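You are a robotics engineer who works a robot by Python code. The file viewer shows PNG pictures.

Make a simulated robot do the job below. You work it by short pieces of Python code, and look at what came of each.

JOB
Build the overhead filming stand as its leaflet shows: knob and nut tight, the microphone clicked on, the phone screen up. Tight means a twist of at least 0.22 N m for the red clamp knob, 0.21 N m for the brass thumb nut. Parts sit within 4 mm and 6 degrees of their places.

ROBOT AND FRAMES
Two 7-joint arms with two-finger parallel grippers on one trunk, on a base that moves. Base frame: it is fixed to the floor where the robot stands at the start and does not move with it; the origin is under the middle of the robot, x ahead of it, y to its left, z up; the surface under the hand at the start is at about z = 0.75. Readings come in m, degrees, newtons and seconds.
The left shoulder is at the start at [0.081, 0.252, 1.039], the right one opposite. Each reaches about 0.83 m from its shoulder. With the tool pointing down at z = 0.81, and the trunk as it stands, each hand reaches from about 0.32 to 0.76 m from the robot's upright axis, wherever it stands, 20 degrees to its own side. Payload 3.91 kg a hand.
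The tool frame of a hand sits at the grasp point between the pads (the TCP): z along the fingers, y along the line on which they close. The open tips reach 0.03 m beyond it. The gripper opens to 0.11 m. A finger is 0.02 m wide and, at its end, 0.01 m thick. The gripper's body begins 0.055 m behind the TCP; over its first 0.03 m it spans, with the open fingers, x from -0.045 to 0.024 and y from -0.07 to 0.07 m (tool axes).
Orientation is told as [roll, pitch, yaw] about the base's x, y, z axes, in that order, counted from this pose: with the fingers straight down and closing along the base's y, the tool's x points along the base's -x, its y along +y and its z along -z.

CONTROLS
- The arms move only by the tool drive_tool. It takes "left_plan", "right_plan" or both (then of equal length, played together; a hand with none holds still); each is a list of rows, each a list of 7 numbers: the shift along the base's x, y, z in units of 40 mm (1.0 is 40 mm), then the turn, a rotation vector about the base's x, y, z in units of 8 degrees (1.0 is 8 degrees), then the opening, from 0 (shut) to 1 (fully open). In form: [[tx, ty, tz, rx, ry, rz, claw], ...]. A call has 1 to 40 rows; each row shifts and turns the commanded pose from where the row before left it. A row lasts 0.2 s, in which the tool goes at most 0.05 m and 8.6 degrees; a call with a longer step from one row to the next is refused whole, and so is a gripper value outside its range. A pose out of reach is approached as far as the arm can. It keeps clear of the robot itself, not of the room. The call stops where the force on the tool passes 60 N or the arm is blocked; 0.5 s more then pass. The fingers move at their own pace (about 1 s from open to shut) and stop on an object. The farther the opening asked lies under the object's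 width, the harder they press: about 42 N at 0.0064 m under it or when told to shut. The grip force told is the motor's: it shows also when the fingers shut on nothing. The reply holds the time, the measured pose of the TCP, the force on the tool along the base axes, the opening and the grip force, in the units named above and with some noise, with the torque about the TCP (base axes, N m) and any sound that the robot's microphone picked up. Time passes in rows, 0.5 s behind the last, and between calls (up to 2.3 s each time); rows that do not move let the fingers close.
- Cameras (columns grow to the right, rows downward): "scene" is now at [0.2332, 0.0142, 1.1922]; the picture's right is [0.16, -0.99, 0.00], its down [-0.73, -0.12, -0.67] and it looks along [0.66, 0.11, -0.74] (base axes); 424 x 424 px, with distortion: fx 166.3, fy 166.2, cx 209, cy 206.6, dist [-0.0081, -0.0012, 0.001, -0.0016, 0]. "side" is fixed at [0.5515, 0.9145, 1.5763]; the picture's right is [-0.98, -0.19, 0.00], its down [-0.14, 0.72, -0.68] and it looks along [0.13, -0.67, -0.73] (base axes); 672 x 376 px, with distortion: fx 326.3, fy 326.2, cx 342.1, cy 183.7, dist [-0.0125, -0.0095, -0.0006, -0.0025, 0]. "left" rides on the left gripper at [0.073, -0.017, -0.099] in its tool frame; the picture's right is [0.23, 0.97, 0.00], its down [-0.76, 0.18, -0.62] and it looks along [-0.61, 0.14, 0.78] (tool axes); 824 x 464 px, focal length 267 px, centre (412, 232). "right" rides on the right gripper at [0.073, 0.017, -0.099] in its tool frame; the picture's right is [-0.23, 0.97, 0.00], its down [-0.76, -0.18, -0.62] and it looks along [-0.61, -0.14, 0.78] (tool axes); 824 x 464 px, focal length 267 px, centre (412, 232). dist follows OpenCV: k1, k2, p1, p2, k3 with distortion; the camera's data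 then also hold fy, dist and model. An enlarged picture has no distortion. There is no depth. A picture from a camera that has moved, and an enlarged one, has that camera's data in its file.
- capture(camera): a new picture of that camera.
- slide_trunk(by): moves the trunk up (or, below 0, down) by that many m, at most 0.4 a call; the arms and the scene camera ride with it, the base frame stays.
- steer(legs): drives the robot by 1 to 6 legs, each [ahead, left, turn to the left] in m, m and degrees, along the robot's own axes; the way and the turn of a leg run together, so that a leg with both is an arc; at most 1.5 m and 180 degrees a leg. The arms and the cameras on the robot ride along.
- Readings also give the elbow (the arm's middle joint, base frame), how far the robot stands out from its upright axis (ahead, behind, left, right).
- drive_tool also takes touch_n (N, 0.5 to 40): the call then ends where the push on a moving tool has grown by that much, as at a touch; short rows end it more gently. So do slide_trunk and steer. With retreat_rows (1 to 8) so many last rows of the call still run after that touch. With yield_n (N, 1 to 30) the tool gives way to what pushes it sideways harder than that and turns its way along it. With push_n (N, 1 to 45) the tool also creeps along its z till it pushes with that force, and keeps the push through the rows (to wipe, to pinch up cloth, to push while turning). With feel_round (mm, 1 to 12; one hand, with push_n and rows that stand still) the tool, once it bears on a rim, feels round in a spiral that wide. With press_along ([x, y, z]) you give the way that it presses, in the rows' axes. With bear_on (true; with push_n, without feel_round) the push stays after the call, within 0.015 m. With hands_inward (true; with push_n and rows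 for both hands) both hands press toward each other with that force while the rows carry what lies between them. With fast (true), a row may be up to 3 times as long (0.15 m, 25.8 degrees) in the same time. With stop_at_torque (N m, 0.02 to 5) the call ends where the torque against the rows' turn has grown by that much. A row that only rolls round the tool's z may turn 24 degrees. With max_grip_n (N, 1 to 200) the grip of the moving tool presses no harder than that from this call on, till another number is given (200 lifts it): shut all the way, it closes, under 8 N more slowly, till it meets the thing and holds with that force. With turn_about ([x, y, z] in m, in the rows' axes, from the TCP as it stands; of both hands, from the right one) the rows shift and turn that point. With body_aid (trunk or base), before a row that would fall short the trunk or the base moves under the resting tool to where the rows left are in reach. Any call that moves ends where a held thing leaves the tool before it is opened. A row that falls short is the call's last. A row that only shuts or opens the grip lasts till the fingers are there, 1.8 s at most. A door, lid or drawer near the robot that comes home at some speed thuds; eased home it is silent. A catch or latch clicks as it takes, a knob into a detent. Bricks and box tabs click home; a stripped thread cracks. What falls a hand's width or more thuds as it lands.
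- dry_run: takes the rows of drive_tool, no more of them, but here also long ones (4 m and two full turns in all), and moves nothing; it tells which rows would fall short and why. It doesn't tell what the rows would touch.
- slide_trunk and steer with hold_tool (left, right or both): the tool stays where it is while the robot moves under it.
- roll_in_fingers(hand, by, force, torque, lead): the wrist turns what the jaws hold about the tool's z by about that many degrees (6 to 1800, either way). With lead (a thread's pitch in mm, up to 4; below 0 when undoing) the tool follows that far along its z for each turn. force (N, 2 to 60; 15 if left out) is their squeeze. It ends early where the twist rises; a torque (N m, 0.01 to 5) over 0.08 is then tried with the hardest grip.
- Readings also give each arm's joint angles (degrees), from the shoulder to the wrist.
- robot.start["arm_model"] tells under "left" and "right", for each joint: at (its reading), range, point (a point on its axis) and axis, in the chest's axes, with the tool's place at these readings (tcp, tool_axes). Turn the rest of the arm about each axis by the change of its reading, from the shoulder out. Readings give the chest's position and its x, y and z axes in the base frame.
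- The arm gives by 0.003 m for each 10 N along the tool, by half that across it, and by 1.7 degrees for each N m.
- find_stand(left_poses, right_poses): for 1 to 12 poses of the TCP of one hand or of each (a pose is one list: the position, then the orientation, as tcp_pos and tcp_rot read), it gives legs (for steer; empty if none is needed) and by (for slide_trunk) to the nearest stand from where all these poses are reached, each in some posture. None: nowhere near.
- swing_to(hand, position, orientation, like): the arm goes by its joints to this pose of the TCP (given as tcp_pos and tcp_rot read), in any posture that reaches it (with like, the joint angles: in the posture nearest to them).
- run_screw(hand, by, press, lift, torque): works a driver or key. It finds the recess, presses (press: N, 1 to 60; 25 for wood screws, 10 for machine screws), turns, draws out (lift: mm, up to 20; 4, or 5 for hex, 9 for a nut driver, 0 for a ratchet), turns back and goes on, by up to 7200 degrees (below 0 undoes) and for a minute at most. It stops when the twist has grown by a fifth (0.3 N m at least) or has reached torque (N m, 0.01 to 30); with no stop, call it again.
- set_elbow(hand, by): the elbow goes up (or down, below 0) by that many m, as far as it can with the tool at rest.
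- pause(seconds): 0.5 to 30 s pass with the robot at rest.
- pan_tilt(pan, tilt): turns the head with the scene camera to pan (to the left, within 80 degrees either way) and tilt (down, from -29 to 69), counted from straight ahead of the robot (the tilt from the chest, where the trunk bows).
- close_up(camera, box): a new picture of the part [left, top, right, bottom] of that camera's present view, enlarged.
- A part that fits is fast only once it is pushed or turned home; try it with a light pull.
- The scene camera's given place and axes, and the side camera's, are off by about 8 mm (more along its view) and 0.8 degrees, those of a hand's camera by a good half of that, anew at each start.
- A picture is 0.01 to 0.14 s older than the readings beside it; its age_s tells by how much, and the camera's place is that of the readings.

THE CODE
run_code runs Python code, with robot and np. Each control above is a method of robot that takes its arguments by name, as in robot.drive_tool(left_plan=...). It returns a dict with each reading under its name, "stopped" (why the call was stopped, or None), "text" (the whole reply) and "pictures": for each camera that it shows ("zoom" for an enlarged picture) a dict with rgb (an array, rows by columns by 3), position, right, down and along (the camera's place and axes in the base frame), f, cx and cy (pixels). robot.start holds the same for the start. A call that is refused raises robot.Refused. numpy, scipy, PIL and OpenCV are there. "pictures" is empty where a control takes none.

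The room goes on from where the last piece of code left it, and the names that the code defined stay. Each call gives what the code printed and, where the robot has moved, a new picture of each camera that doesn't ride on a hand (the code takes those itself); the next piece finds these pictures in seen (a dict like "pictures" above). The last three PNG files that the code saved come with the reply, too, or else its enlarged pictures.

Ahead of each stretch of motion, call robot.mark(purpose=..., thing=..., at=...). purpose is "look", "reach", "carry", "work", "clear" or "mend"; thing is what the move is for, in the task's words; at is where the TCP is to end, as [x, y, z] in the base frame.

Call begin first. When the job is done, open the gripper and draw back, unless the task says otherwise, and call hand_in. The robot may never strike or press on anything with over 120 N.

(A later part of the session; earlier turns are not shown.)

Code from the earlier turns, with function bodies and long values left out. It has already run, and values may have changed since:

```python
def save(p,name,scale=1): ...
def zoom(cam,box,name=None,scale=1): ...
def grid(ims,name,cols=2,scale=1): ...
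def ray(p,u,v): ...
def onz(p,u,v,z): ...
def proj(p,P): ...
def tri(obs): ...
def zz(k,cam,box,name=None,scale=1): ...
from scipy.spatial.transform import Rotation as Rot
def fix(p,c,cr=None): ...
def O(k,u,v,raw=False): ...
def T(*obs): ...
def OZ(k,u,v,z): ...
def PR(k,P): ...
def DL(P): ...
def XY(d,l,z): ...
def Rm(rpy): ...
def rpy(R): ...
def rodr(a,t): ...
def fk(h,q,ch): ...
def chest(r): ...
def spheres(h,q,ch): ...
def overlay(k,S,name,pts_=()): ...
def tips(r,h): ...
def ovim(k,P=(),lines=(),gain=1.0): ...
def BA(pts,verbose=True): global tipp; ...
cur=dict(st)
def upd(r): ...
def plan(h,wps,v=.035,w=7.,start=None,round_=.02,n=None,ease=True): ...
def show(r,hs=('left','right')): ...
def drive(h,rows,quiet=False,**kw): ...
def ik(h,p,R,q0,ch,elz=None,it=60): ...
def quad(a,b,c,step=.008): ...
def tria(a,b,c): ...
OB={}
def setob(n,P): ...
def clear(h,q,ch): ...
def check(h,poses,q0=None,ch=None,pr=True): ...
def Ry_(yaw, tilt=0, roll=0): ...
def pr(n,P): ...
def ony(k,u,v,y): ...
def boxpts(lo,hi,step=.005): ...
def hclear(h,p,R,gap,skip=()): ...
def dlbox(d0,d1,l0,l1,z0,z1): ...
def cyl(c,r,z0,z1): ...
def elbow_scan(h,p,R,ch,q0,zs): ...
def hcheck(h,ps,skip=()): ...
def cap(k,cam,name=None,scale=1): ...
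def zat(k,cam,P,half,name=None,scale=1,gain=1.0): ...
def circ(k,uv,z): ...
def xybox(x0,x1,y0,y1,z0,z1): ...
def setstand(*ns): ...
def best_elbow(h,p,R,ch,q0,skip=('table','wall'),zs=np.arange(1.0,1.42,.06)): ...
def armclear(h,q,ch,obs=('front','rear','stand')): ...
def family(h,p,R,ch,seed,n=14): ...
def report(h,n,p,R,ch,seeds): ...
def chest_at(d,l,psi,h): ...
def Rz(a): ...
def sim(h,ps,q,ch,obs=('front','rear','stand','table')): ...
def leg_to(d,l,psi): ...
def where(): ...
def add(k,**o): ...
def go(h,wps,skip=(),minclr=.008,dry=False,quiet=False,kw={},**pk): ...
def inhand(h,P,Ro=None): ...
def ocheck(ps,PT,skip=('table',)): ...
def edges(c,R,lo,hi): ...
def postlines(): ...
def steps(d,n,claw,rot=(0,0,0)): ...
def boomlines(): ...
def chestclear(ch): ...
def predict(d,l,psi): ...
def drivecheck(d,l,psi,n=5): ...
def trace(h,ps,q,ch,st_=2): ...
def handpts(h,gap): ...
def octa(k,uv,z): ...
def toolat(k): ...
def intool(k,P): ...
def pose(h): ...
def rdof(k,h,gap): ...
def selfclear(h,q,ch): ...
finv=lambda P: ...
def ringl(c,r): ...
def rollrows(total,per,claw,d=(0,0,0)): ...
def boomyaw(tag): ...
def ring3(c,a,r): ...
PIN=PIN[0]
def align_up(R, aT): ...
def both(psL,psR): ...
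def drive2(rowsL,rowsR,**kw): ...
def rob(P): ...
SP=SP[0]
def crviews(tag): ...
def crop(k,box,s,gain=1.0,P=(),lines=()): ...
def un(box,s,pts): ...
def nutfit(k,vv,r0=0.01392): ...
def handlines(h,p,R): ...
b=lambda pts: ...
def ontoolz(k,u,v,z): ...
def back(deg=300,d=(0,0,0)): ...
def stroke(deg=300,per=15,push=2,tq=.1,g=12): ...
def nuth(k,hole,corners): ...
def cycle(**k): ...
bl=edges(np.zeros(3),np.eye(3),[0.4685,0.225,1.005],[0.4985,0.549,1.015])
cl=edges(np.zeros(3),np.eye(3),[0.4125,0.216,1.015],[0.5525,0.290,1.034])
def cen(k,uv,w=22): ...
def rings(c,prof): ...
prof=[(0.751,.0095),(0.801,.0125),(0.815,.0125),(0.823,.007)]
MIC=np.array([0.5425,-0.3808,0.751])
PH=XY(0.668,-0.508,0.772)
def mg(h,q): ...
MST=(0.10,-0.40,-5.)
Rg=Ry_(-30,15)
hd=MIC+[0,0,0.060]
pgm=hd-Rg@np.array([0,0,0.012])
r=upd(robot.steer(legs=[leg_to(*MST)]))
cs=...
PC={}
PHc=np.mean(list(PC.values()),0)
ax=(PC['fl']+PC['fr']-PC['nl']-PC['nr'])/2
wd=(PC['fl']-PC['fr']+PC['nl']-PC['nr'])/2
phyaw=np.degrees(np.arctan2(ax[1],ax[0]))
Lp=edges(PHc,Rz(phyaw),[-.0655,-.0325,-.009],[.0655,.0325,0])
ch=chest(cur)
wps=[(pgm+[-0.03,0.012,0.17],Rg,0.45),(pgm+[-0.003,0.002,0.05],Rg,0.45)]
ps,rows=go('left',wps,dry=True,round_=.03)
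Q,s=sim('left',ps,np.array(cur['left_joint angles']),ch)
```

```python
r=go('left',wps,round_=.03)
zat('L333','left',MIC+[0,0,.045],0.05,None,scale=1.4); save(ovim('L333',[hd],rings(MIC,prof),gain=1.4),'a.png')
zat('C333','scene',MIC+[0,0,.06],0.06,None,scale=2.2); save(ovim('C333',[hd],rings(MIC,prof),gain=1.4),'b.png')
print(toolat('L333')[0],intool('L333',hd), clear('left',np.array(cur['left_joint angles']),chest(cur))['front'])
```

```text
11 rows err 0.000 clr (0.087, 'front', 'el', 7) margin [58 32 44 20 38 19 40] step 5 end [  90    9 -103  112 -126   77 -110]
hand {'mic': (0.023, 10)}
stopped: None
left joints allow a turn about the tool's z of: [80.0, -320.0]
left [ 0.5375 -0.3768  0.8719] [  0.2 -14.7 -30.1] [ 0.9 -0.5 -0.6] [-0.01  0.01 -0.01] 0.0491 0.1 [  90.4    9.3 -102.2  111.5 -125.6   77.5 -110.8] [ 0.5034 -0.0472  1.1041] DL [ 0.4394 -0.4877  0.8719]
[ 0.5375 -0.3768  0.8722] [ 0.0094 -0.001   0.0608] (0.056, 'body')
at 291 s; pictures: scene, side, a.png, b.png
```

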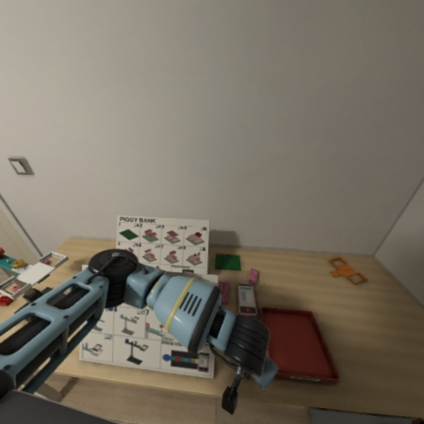

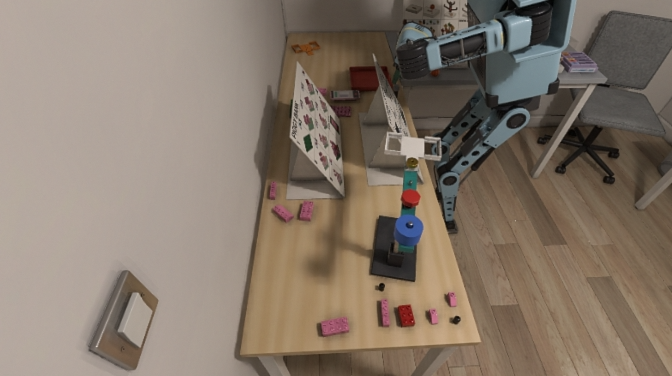

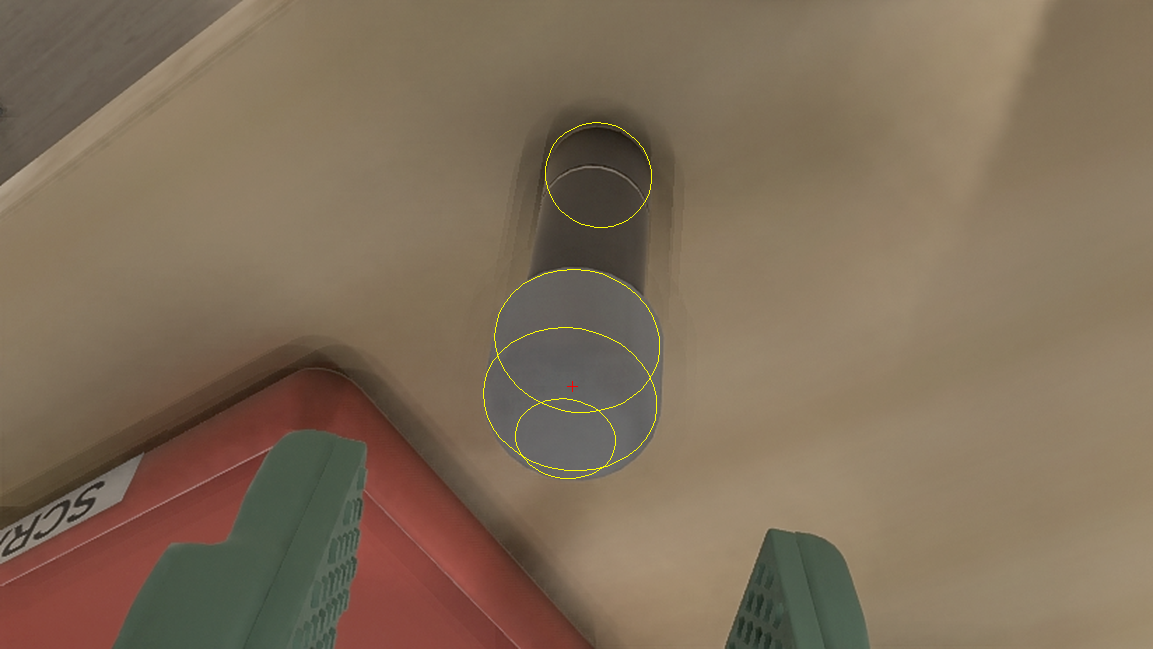

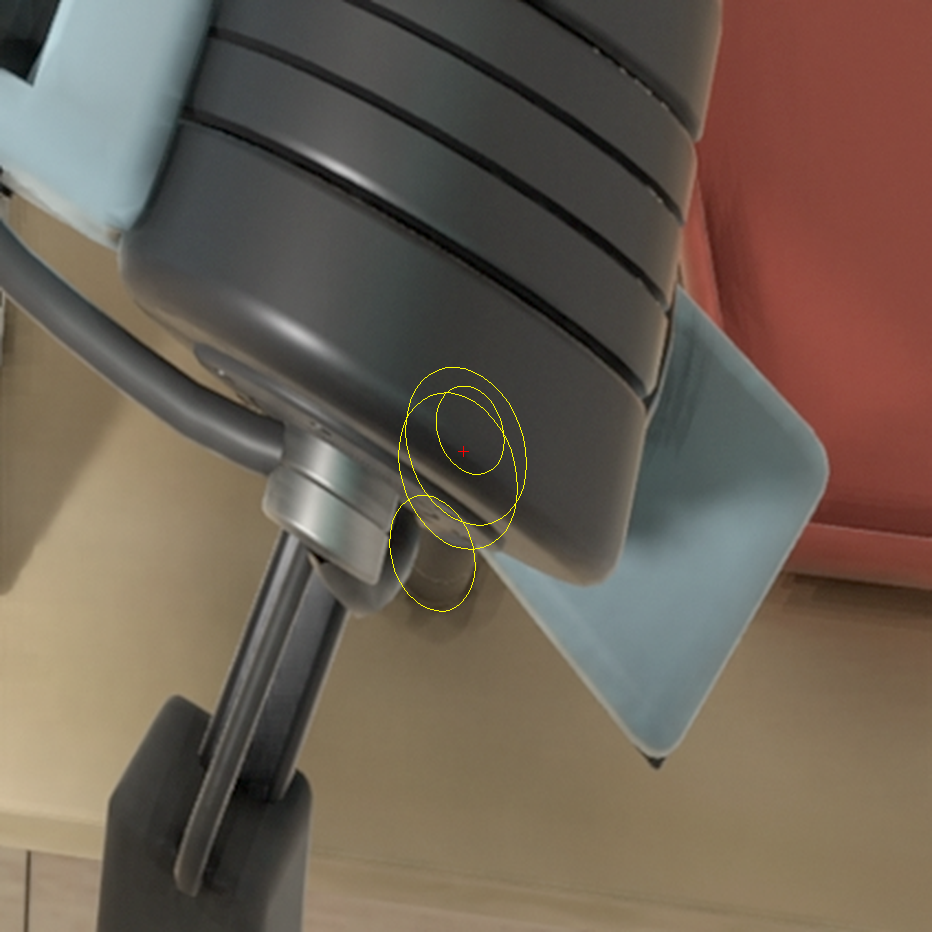

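```python
r=go('left',[(pgm,Rg,0.38)],skip=('mic',),v=.018)
zat('L334','left',MIC+[0,0,.04],0.045,None,scale=1.4); save(ovim('L334',[hd],rings(MIC,prof),gain=1.4),'a.png')
print(toolat('L334')[0],intool('L334',hd),intool('L334',MIC))
```

```text
5 rows err 0.000 clr (0.212, 'stand', 'el', 0) margin [80 31 41 33 33 38 60] step 2 end [  86    8 -106  106 -131   73 -112]
hand {'front': (0.04, 4), 'tray': (0.045, 4)}
stopped: None
left joints allow a turn about the tool's z of: [90.0, -320.0]
left [ 0.5391 -0.379   0.8221] [  0.3 -15.3 -30.1] [-1.  -0.1 -0.3] [-0.01  0.02  0.01] 0.0419 0.1 [  86.     8.3 -106.3  106.2 -131.3   72.8 -111.3] [ 0.496  -0.0543  1.081 ] DL [ 0.4405 -0.4902  0.8221]
[ 0.5386 -0.3793  0.8232] [-0.0007  0.0005  0.0128] [0.0151 0.0003 0.0707]
at 292 s; pictures: scene, side, a.png
```

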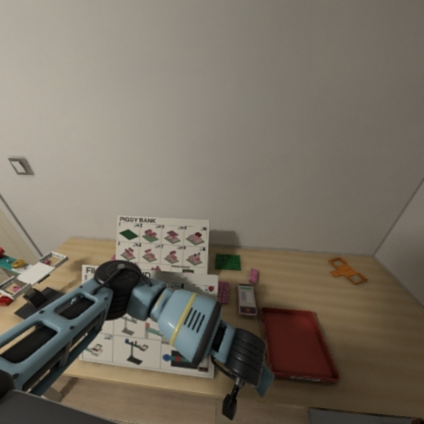

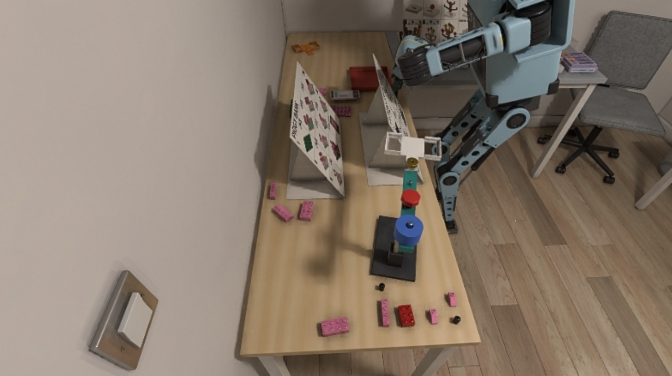

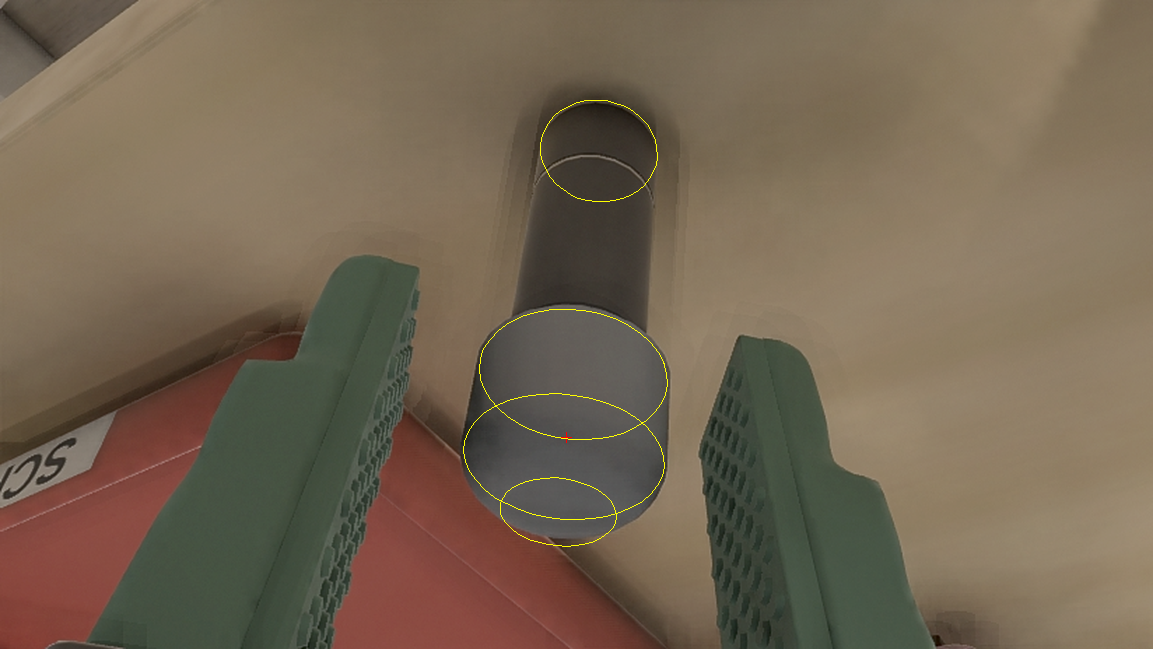

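```python
r=drive('left',[[0,0,0,0,0,0,0.0]],max_grip_n=38)
zat('L335','left',MIC+[0,0,.04],0.045,None,scale=1.4); save(ovim('L335',[hd],rings(MIC,prof),gain=1.4),'a.png')
OB.pop('mic')
setob('mic',cyl([3,3],.01,0,.01))
MP=np.array([0.483,0.383,1.015]); CRC=np.array([0.4832,0.253,1.021])
qL=np.array(cur['left_joint angles']); qR=np.array(cur['right_joint angles'])
for d,l,psi in[(0.17,0.25,10),(0.15,0.25,0),(0.13,0.22,0),(0.15,0.20,-5),(0.15,0.28,-5),(0.12,0.25,-5),(0.15,0.15,0)]:
    ch2,f,Rr=predict(d,l,psi); print((d,l,psi),chestclear(ch2))
    Rl=Ry_(-30+psi+4.5,15)
    for h,p,R,q,nm in(('left',MP+[0,0,.06]-Rl@np.array([0,0,.0128]),Rl,np.array([112,26,-76,114,-85,97,-134.]),'L'),('right',CRC+[0,0,.031],Ry_(180),qR,'R')):
        F=family(h,p,R,ch2,q)
        print('   ',nm,' '.join('%.2f:%d/%d/%d/%d'%(fk(h,x,ch2)[2][3][2],armclear(h,x,ch2)*1000,selfclear(h,x,ch2)[0]*1000,mg(h,x),x[6]) for x in F[::max(1,len(F)//6)]))
```

```text
stopped: None
left joints allow a turn about the tool's z of: [90.0, -320.0]
left [ 0.5392 -0.3791  0.8222] [  0.3 -15.3 -30.1] [ 0.1 -0.2  0.2] [ 0.02 -0.02  0.01] 0.0237 41.9 [  86.1    8.3 -106.3  106.1 -131.3   72.8 -111.3] [ 0.496  -0.0543  1.081 ] DL [ 0.4405 -0.4903  0.8222]
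(0.17, 0.25, 10) {'stand': 0.127, 'front': 0.201, 'table': 0.181}
    L 1.48:187/-36/3/-144 1.47:187/-9/8/-135 1.44:188/10/14/-127 1.42:187/15/22/-122 1.38:187/21/30/-119 1.33:177/30/32/-117 1.28:159/37/33/-117 1.23:139/41/24/-118 1.18:114/41/14/-120 1.13:92/36/5/-123
    R 1.44:163/83/4/97 1.40:163/90/9/101 1.36:163/96/9/105 1.32:163/100/9/107 1.28:157/100/9/108 1.24:143/100/9/109 1.19:111/100/9/110 1.15:72/100/8/110
(0.15, 0.25, 0) {'stand': 0.173, 'front': 0.244, 'table': 0.219}
    L 1.48:186/-17/5/-148 1.46:186/13/9/-139 1.44:186/35/15/-132 1.41:185/47/23/-128 1.36:185/54/27/-125 1.32:170/62/27/-124 1.27:152/68/27/-124 1.22:133/69/24/-124 1.17:109/67/15/-126 1.13:87/61/5/-129
    R 1.44:163/56/8/83 1.40:163/68/16/89 1.37:163/80/22/93 1.32:163/89/22/96 1.28:160/95/22/98 1.23:144/98/22/99 1.19:127/98/14/99 1.14:92/94/5/99
(0.13, 0.22, 0) {'stand': 0.191, 'front': 0.26, 'table': 0.235}
    L 1.47:185/0/5/-152 1.46:186/27/10/-144 1.43:186/48/17/-137 1.40:186/60/24/-133 1.35:186/68/28/-131 1.31:169/76/28/-129 1.26:152/80/28/-129 1.22:134/81/25/-130 1.17:111/78/15/-132 1.13:90/71/6/-134
    R 1.46:163/29/3/73 1.43:163/42/9/81 1.40:163/53/17/87 1.37:163/64/26/92 1.32:163/74/29/95 1.28:160/81/29/97 1.23:144/85/23/98 1.19:128/85/14/98 1.14:96/81/5/98
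(0.15, 0.2, -5) {'stand': 0.178, 'front': 0.255, 'table': 0.206}
    L 1.46:185/49/8/-141 1.43:185/71/14/-135 1.39:185/89/18/-132 1.35:179/97/18/-131 1.30:163/102/18/-130 1.26:147/105/18/-130 1.21:130/104/18/-130 1.17:108/100/15/-131 1.13:87/93/6/-133
    R 1.47:163/-46/3/62 1.46:163/-14/7/71 1.44:163/21/13/80 1.41:163/30/20/87 1.37:163/40/29/92 1.33:163/51/31/96 1.28:161/59/31/98 1.24:145/64/24/99 1.19:125/65/14/100 1.14:90/62/4/99
(0.15, 0.28, -5) {'stand': 0.185, 'front': 0.263, 'table': 0.206}
    L 1.48:185/-17/5/-148 1.46:185/15/9/-139 1.44:185/37/15/-132 1.40:184/49/23/-128 1.36:184/57/27/-125 1.32:166/65/27/-124 1.27:149/70/27/-124 1.22:129/71/24/-125 1.17:106/69/15/-126 1.13:84/63/5/-129
    R 1.43:163/54/8/76 1.40:163/66/16/82 1.36:163/78/24/87 1.32:163/87/24/90 1.28:160/93/24/91 1.23:145/96/23/92 1.19:129/96/14/93 1.14:113/92/5/92
(0.12, 0.25, -5) {'stand': 0.211, 'front': 0.285, 'table': 0.229}
    L 1.47:185/7/4/-154 1.45:185/31/9/-145 1.43:185/52/17/-139 1.39:185/63/25/-135 1.35:182/72/29/-132 1.31:166/79/29/-131 1.26:149/83/29/-131 1.22:131/84/25/-132 1.17:109/81/15/-133 1.13:88/74/6/-136
    R 1.45:163/25/3/65 1.43:163/38/9/73 1.40:163/49/17/79 1.36:163/60/26/84 1.32:163/70/33/87 1.28:161/78/32/89 1.23:145/81/23/90 1.19:129/81/14/91 1.14:113/78/5/90
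(0.15, 0.15, 0) {'stand': 0.173, 'front': 0.243, 'table': 0.219}
    L 1.45:186/57/7/-143 1.42:186/78/15/-138 1.38:186/95/18/-135 1.34:181/104/18/-133 1.30:166/108/18/-133 1.26:150/110/18/-133 1.21:134/110/18/-133 1.17:113/106/16/-134 1.13:93/98/7/-136
    R 1.47:163/-47/4/67 1.46:163/-29/9/77 1.44:163/11/14/86 1.41:163/23/21/93 1.37:163/32/29/98 1.33:163/43/33/102 1.29:161/52/33/105 1.24:144/57/24/106 1.19:111/59/14/106 1.14:72/56/4/105
at 293 s; pictures: scene, side, a.png
```

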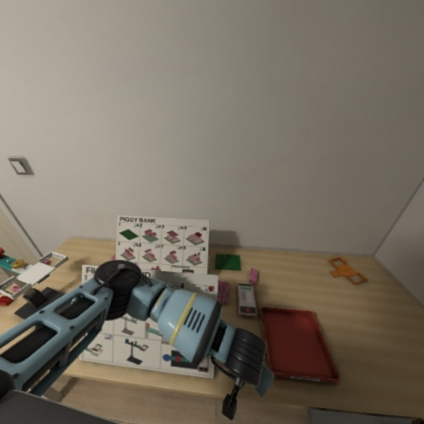

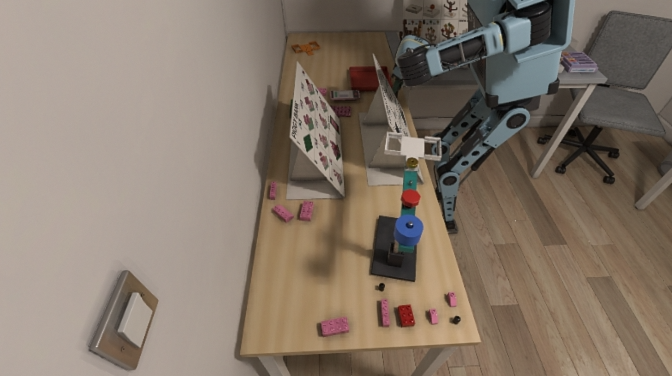

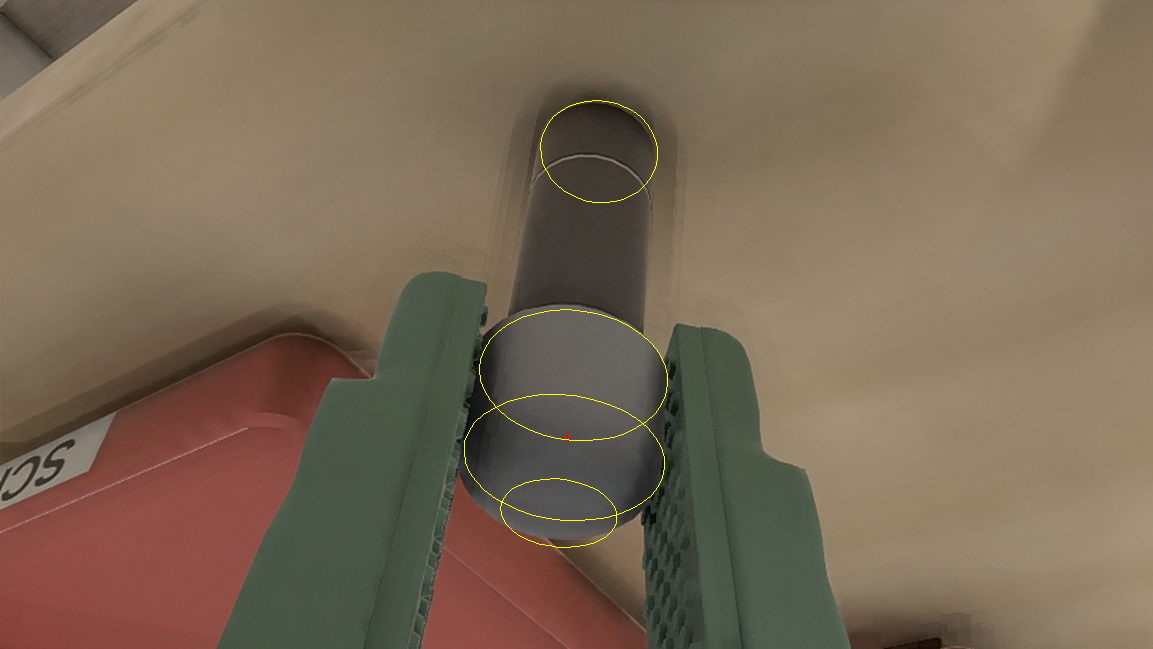

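```python
pL,RL0=pose('left'); pR,RR0=pose('right')
micB=intool('L335',MIC)-[0,0.0003,0]; micH=intool('L335',hd); micAx=(micH-intool('L335',MIC))/0.06; print(micB,micAx)
PST=(0.12,0.22,-4.45); ch2,f,Rr=predict(*PST)
shift=f(np.zeros(3)); print(shift)
Rl=Ry_(-30,15); preL=np.array([MP[0],MP[1],1.075])-Rl@micB
carL=preL-shift; print(DL(carL))
Rp=Ry_(13.0-180); pgp=PHc+[0,0,0.0293-0.0075]; print(pgp)
ch=chest(cur)
wL=[(pL+[0,0,0.06],Rl,None),(XY(0.435,-0.475,1.00),None,None),(XY(0.47,-0.41,1.135),None,None),(carL,None,None)]
wR=[(XY(0.62,-0.62,1.05),Ry_(-158),0.76),(pgp+[0,0,0.11],Rp,0.73),(pgp+[0,0,0.045],Rp,0.73)]
psL,rowsL=plan('left',wL,n=16,round_=.025); psR,rowsR=plan('right',wR,n=16,round_=.025)
both(psL,psR)
micPts=np.array([micB+micAx*t+0.012*np.array([np.cos(a),np.sin(a),0]) for t in(0,.03,.06) for a in np.linspace(0,6.28,8)])
ocheck(psL,micPts)
print(np.linalg.norm(np.array(rowsL)[:,:3],axis=1).max()*40,np.linalg.norm(np.array(rowsR)[:,:3],axis=1).max()*40)
```

```text
[ 0.0153 -0.      0.0708] [-0.2641  0.005  -0.9645]
[-0.1262  0.6189  0.    ]
[ 0.5382 -0.3641  1.1473]
[ 0.7654 -0.3457  0.7939]
L err 0.000 clr (0.099, 'front', 'el', 5) margin [57 31 42 21 34 20 37] step 5 end [ 113   31  -74  115  -89   95 -135]
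R err 0.000 clr (0.08, 'front', 'wr', 15) margin [ 27  28  32  28  82  16 123] step 6 end [ 100    5 -115   56  -82   65   46]
arms apart 0.14 self (0.044, 'up') (0.036, 'up')
hand {'front': (0.046, 0)}
hand {'tray': (0.037, 15)}
held {} zmin [0.759, 0.784, 0.812, 0.841, 0.869, 0.897, 0.924, 0.95, 0.976, 1.001, 1.025, 1.047, 1.06, 1.066, 1.07, 1.072]
28.589246296202177 36.29188423390119
at 293 s; pictures: none, as the robot has not moved
```

```python
robot.mark(purpose='reach',thing='phone',at=[float(x) for x in pgp])
r=drive2(rowsL,rowsR)
zat('R336','right',PHc,0.07,None,scale=1.4); save(ovim('R336',lines=Lp,gain=1.3),'a.png')
pL,RL0=pose('left'); zat('L336','left',pL+RL0@np.array([0.008,0,.035]),0.045,None,scale=1.4)
def miclines(k,B=None,A=None):
    p,R=toolat(k); B=micB if B is None else B; A=micAx if A is None else A
    return [ring3(p+R@(B+A*t),R@A,r_)[0] for t,r_ in((0,.0095),(.014,.0095),(.05,.0125),(.064,.0125))]
save(ovim('L336',lines=miclines('L336'),gain=1.3),'b.png')
print(toolat('R336')[0],intool('R336',PHc))
```

```text
stopped: None
left joints allow a turn about the tool's z of: [30.0, -300.0] | right joints allow a turn about the tool's z of: [130.0, -210.0]
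left [ 0.6079 -0.2335  1.1473] [  0.1 -14.8 -30.1] [-0.6 -0.3 -0.7] [ 0.01 -0.01 -0.01] 0.0237 42.1 [ 112.4   31.1  -73.3  114.1  -89.3   95.3 -135.5] [0.4709 0.0716 1.2435] DL [ 0.5401 -0.3638  1.1473]
right [ 0.7663 -0.3448  0.8372] [   0.2    0.2 -166.6] [-1.   0.6  0.8] [ 0.05 -0.01  0.01] 0.0804 0.1 [ 100.2    4.9 -114.1   55.8  -82.7   65.3   46.3] [ 0.5971 -0.5691  1.1546] DL [ 0.6695 -0.5078  0.8372]
[ 0.7654 -0.3443  0.8379] [-0.0006  0.0009  0.0658]
at 297 s; pictures: scene, side, a.png, b.png
```

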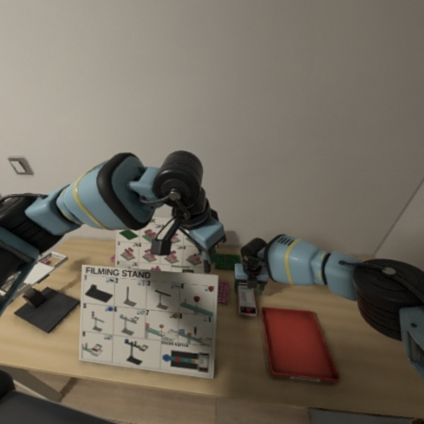

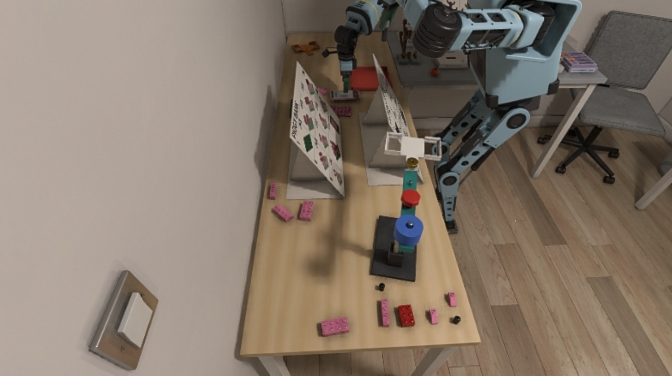

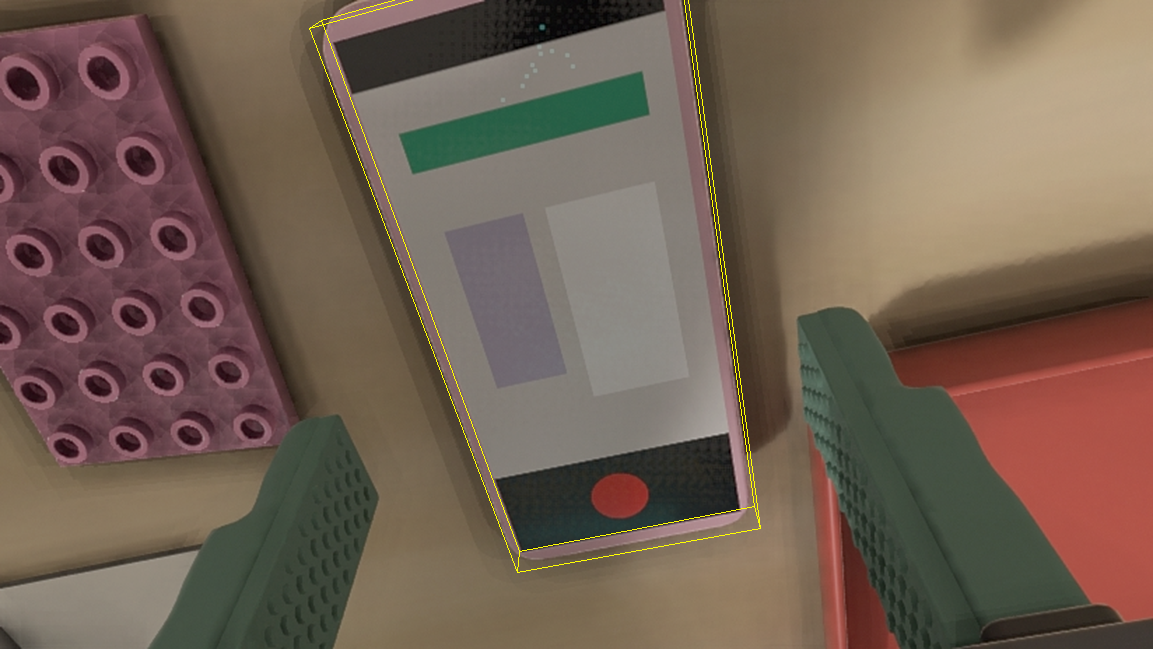

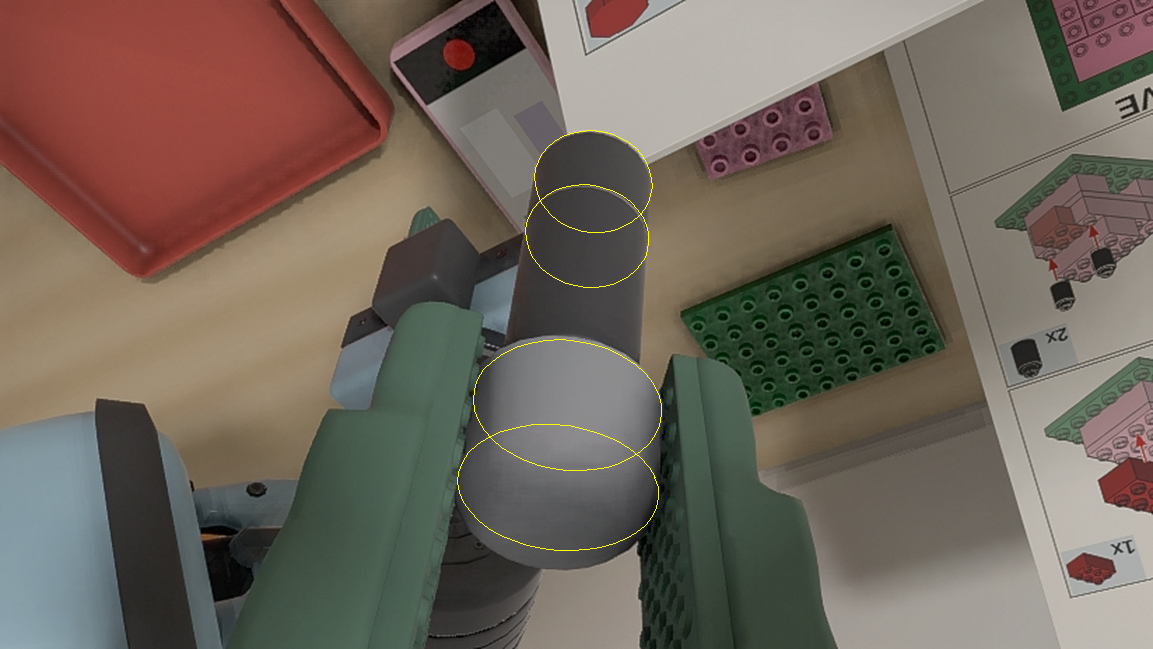

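```python
zat('R337','right',PHc+Rz(13)@np.array([0.012,0,0]),0.09,None,scale=1.6); save(ovim('R337',list(PC.values()),gain=1.3),'a.png')
p,R=toolat('R337'); g=cur['right_finger_gap']/2
tips=[p+R@np.array([x,y,0.0293]) for x in(-.01,.01) for y in(-g-.001,g+.001)]
zat('S337','side',PHc+[0,0,.02],0.04,None,scale=1.8); save(ovim('S337',tips+list(PC.values()),gain=1.3),'b.png')
save(ovim('R337',list(PC.values())+tips,gain=1.3),'a.png')
```

```text
at 297 s; pictures: b.png, a.png
```

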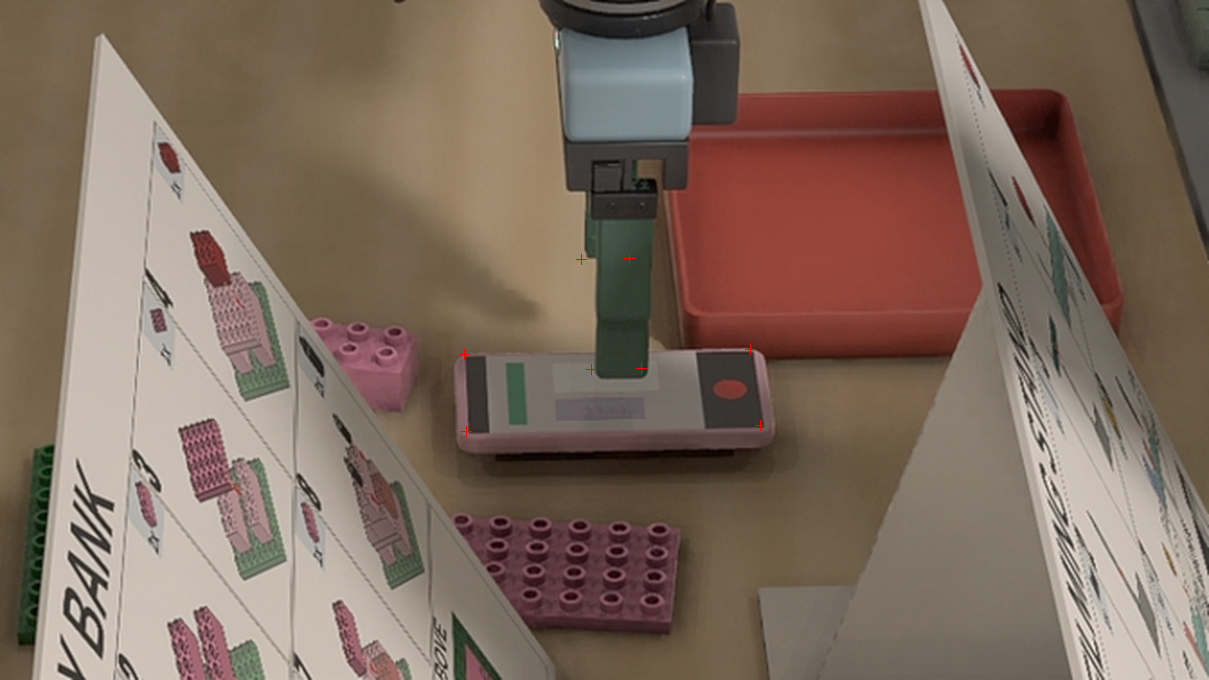

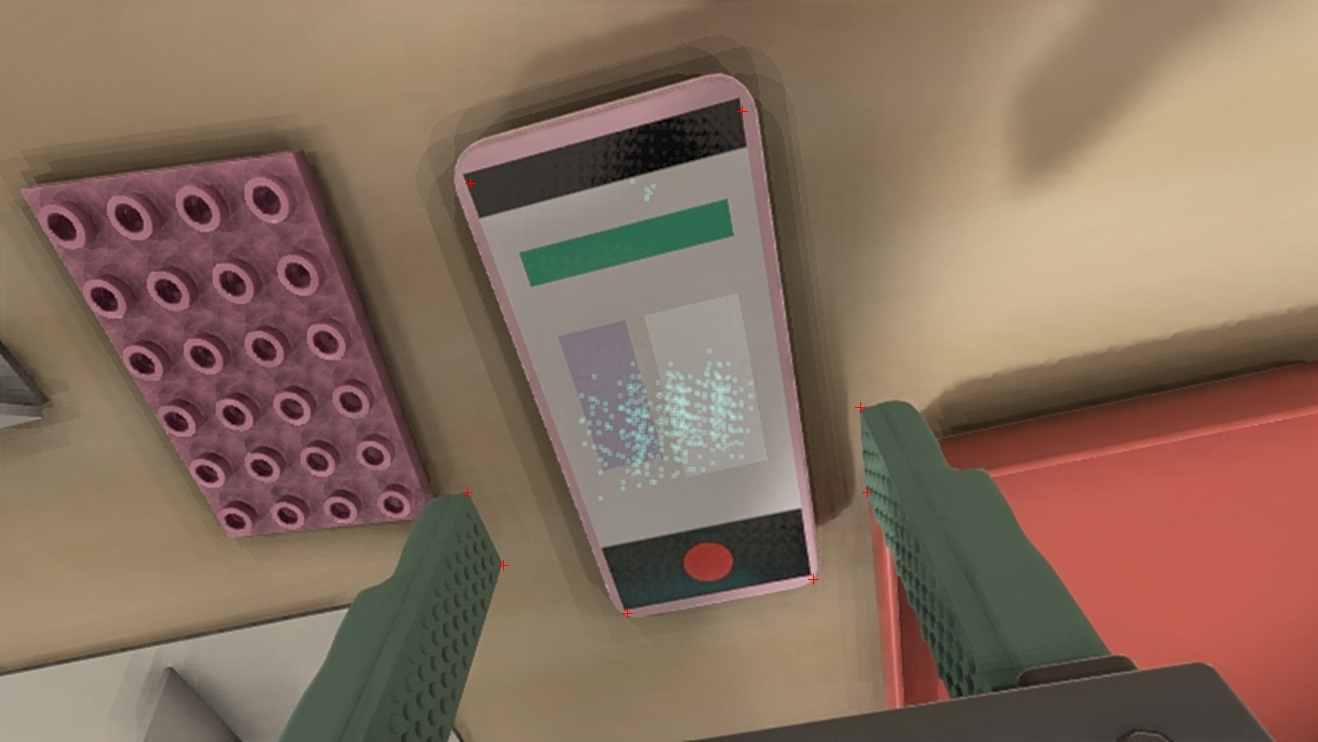

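```python
from scipy.optimize import least_squares
SCR=dict(nl=(-.0605,.0286),nr=(-.0605,-.0286),fr=(.0605,-.0286),fl=(.0605,.0286))
def fitphone(k,uv,c0_,yaw0,flat=True):
    Pm=np.array([[*SCR[n],0] for n in uv]); U=np.array(list(uv.values()),float)
    def Rof(x): return Rz(x[3]) if flat else Rot.from_euler('xyz',[x[4],x[5],x[3]],degrees=True).as_matrix()
    def res(x): return (np.array([PR(k,x[:3]+Rof(x)@q) for q in Pm])-U).ravel()
    s=least_squares(res,np.r_[c0_,yaw0] if flat else np.r_[c0_,yaw0,0,0],x_scale=[.001]*3+[1]*(1 if flat else 3))
    return s.x[:3],Rof(s.x),s.x[3:],np.abs(s.fun).max()
uv=dict(nl=(625,608),nr=(810,575),fr=(740,98),fl=(463,175))
for flat in(True,False):
    c,Rph,a,e=fitphone('R337',uv,PHc,13,flat); print(c,a,e,intool('R337',c))
print(rpy(toolat('R337')[1]))
for z in(.771,.772,.773,.774):
    Pq={n:OZ('R337',*uv[n],z) for n in uv}; print(z,np.mean(list(Pq.values()),0),np.linalg.norm(Pq['nl']-Pq['fl']),np.linalg.norm(Pq['nr']-Pq['fr']),np.linalg.norm(Pq['nl']-Pq['nr']),np.linalg.norm(Pq['fl']-Pq['fr']))
```

```text
[ 0.7673 -0.3447  0.7721] [13.1141] 1.4466512920440664 [0.0014 0.0004 0.0658]
[ 0.7674 -0.3447  0.7729] [13.0884 -0.6016 -0.9424] 0.793884821927918 [0.0015 0.0005 0.0649]
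[   0.1963    0.3361 -166.7651]
0.771 [ 0.7668 -0.3446  0.771 ] 0.12115240475951009 0.12187412149759731 0.057076100571159256 0.05819288009332387
0.772 [ 0.7673 -0.3447  0.772 ] 0.12043659407221136 0.12115404665594405 0.05673887505046681 0.05784905624947878
0.773 [ 0.7677 -0.3447  0.773 ] 0.11972078338491274 0.1204339718142908 0.05640164952977432 0.057505232405633655
0.774 [ 0.7682 -0.3447  0.774 ] 0.119004972697614 0.11971389697263732 0.05606442400908185 0.057161408561788536
at 297 s; pictures: none, as the robot has not moved
```

```python
p,R=pose('right'); tgt=p+R@np.array([0.0014,0.0005,0.0655-0.0221])
r=go('right',[(tgt,Ry_(13.1-180),0.70)],v=.016)
zat('R338','right',PHc+Rz(13)@np.array([0.012,0,0]),0.09,None,scale=1.6); save(ovim('R338',gain=1.3),'a.png')
zat('S338','side',PHc+[0,0,.0],0.04,None,scale=1.8); save(crop('S338',(400,220,850,470),2,1.5),'b.png')
zat('C338','scene',PHc+[0,0,.0],0.05,None,scale=2.2); save(ovim('C338',gain=1.4),'c.png')
```

```text
5 rows err 0.000 clr (0.078, 'front', 'wr', 0) margin [ 70  25  32  45  81  50 126] step 2 end [  95    2 -115   47  -83   63   42]
hand {'tray': (0.018, 2)}
stopped: None
right joints allow a turn about the tool's z of: [130.0, -210.0]
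right [ 0.7679 -0.3464  0.7953] [   0.     0.2 -167. ] [ 0.3 -1.2 -0.2] [ 0.   -0.01  0.  ] 0.0771 0.1 [  94.8    2.1 -114.3   47.8  -83.2   62.8   42.5] [ 0.5866 -0.5525  1.1245] DL [ 0.6707 -0.5097  0.7953]
at 298 s; pictures: scene, side, a.png, b.png, c.png
```

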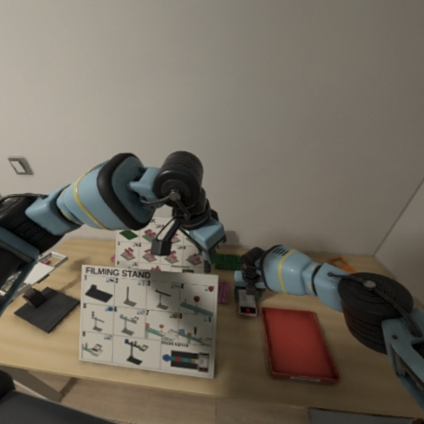

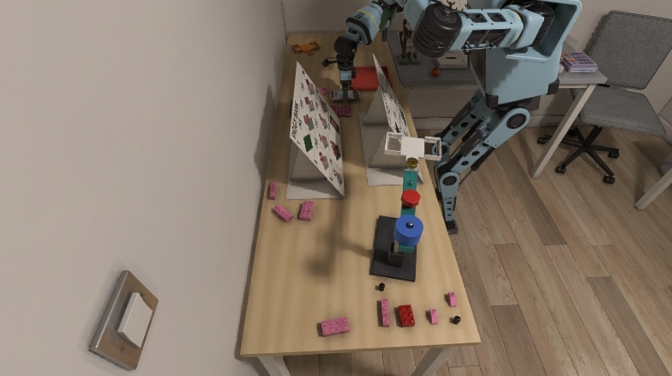

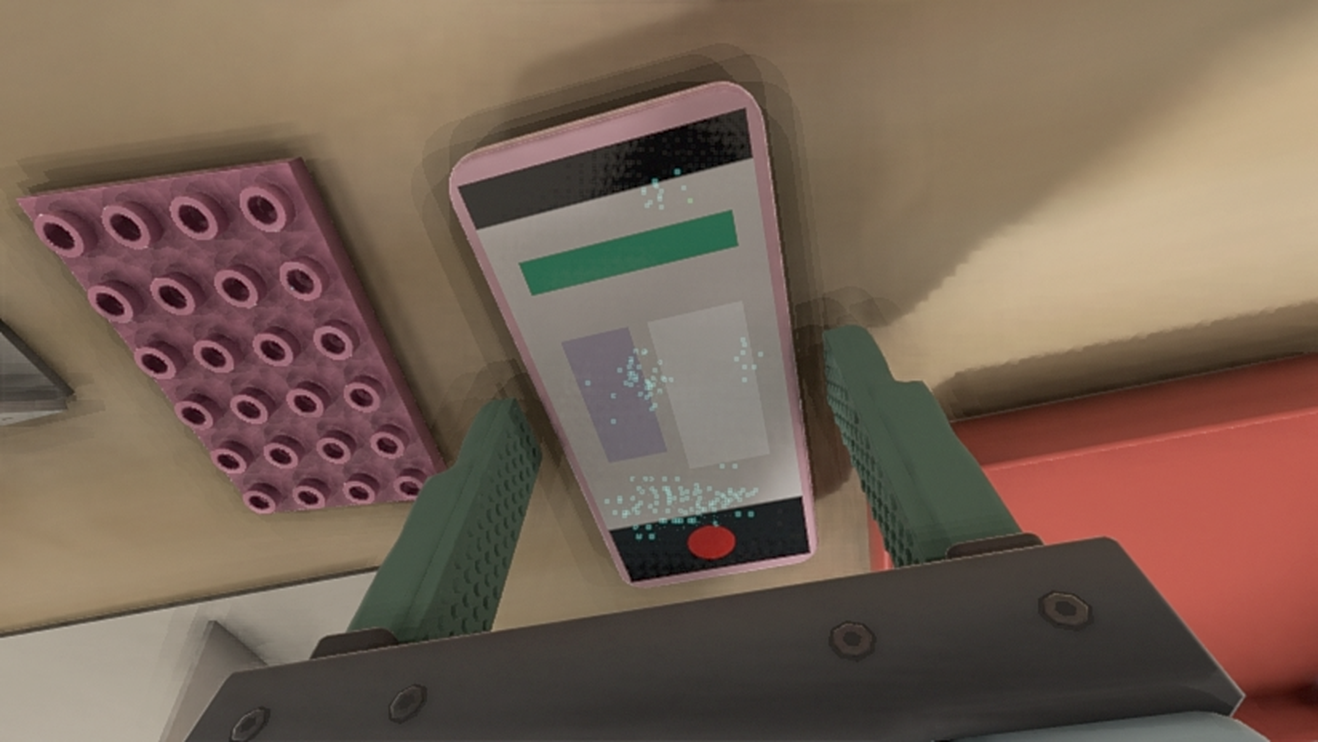

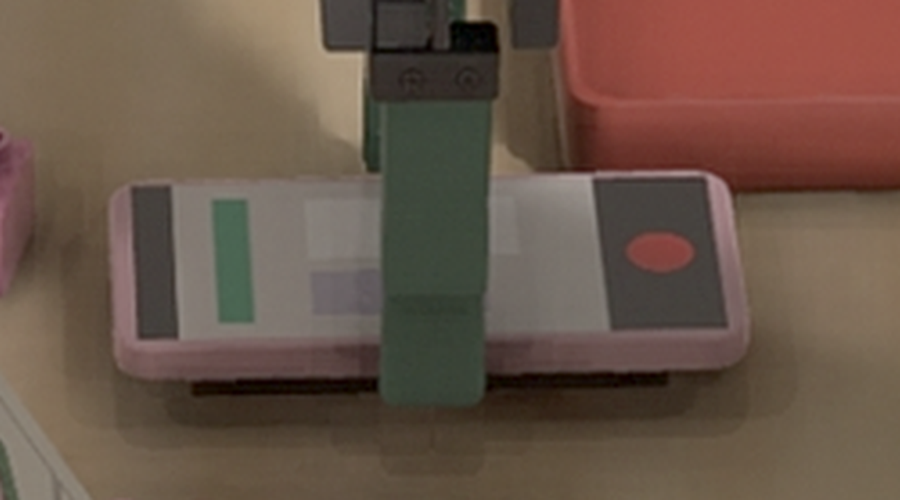

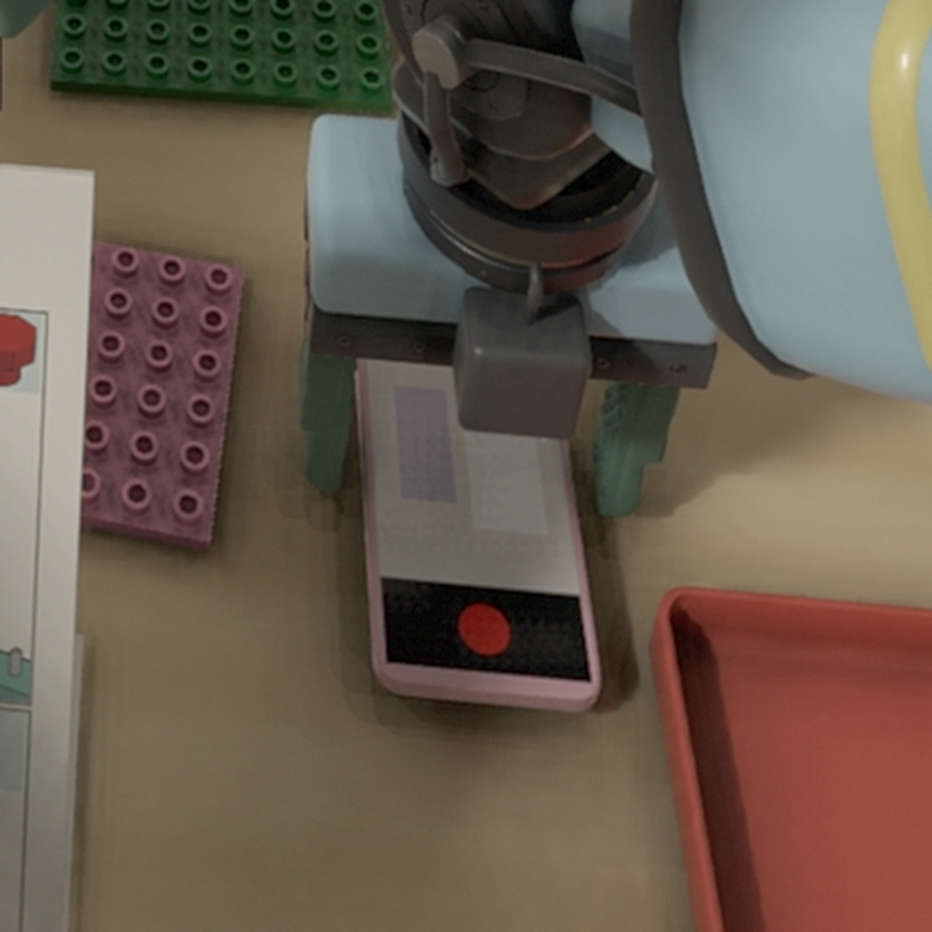

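```python
uv=dict(nl=(631,581),nr=(809,553),fr=(745,108),fl=(457,186))
for flat in(True,False):
    c,Rph,a,e=fitphone('R338',uv,PHc,13,flat); print(c,a,e,intool('R338',c))
print(toolat('R338')[0])
# phone thickness from the side picture: screen edge and lower silhouette of the near side
a=un((400,220),2,[(300,338),(300,377)]); A=OZ('S338',*a[0],PHc[2]); print(DL(A))
for z in(.761,.762,.763,.764,.765): print(z,DL(OZ('S338',*a[1],z))[1]-DL(PHc)[1])
for z in(.761,.762,.763,.764,.765): print(z,DL(OZ('C338',490,704,z))[0]-DL(OZ('C338',488,671,PHc[2]))[0])
```

```text
[ 0.7667 -0.3455  0.7726] [12.8822] 0.9560046009061125 [ 0.0004 -0.0002  0.0234]
[ 0.7668 -0.3455  0.7728] [12.8907 -0.4873 -0.3291] 0.2015160568135883 [ 0.0004 -0.0002  0.0231]
[ 0.7664 -0.3458  0.796 ]
[ 0.695  -0.4778  0.7721]
0.761 0.027840574615790037
0.762 0.029371164248515436
0.763 0.030901753881240834
0.764 0.0324323435139664
0.765 0.0339629331466918
0.761 -0.0030768926951619813
0.762 -0.003598995715620612
0.763 -0.004121098736079465
0.764 -0.004643201756538318
0.765 -0.0051653047769971705
at 298 s; pictures: none, as the robot has not moved
```

```python
r=drive('right',steps([0,0,-0.0018],1,0.66)+[[0,0,0,0,0,0,0.0]],max_grip_n=25)
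zat('R339','right',PHc+Rz(13)@np.array([0.012,0,0]),0.09,None,scale=1.6); save(ovim('R339',gain=1.3),'a.png')
zat('S339','side',PHc+[0,0,.0],0.04,None,scale=1.8); save(crop('S339',(400,220,850,470),2,1.5),'b.png')
print(cur['left_finger_gap'],cur['left_grip_force'])
pR,RR0=pose('right')
phPts=boxpts(np.array([-.065,-.032,.0215]),np.array([.065,.032,.0305]),.008)
x,y,hdg=cur['robot x, y, heading']; rb=DL(np.array([x,y,0]))
carR=XY(rb[0]+0.43,rb[1]-0.22,1.11); Rc_=Ry_(-174)
wR=[(pR+[0,0,0.05],None,None),(XY(0.63,-0.56,0.98),None,None),(carR,Rc_,None)]
ps,rows=go('right',wR,dry=True,round_=.03); ocheck(ps,phPts)
pL,RL0=pose('left'); ch=chest(cur); both([(pL,RL0,0.2)]*len(ps),ps)
```

```text
stopped: None
right joints allow a turn about the tool's z of: [130.0, -210.0]
right [ 0.7686 -0.3466  0.7951] [   0.     0.2 -167. ] [ 0.2  0.9 -0.1] [0.04 0.07 0.02] 0.0638 24.9 [  94.7    2.  -114.3   47.5  -83.2   62.7   42.4] [ 0.5873 -0.555   1.1201] DL [ 0.6714 -0.51    0.7951]
0.0237 41.6
13 rows err 0.000 clr (0.082, 'front', 'wr', 0) margin [ 36  26  33  35  81  31 106] step 7 end [ 134   42 -108  109  -71   84   66]
hand {'tray': (0.049, 0)}
held {'tray': (0.025, 0)} zmin [0.777, 0.804, 0.835, 0.865, 0.894, 0.923, 0.951, 0.977, 1.001, 1.025, 1.049, 1.07, 1.079]
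L err 0.000 clr (0.177, 'front', 'el', 0) margin [58 54 74 30 75 20 36] step 0 end [ 112   31  -73  114  -89   95 -136]
R err 0.000 clr (0.082, 'front', 'wr', 0) margin [ 36  26  33  35  81  31 106] step 7 end [ 134   42 -108  109  -71   84   66]
arms apart 0.12 self (0.089, 'up') (0.033, 'up')
hand {}
hand {'tray': (0.049, 0)}
at 299 s; pictures: scene, side, a.png, b.png
```

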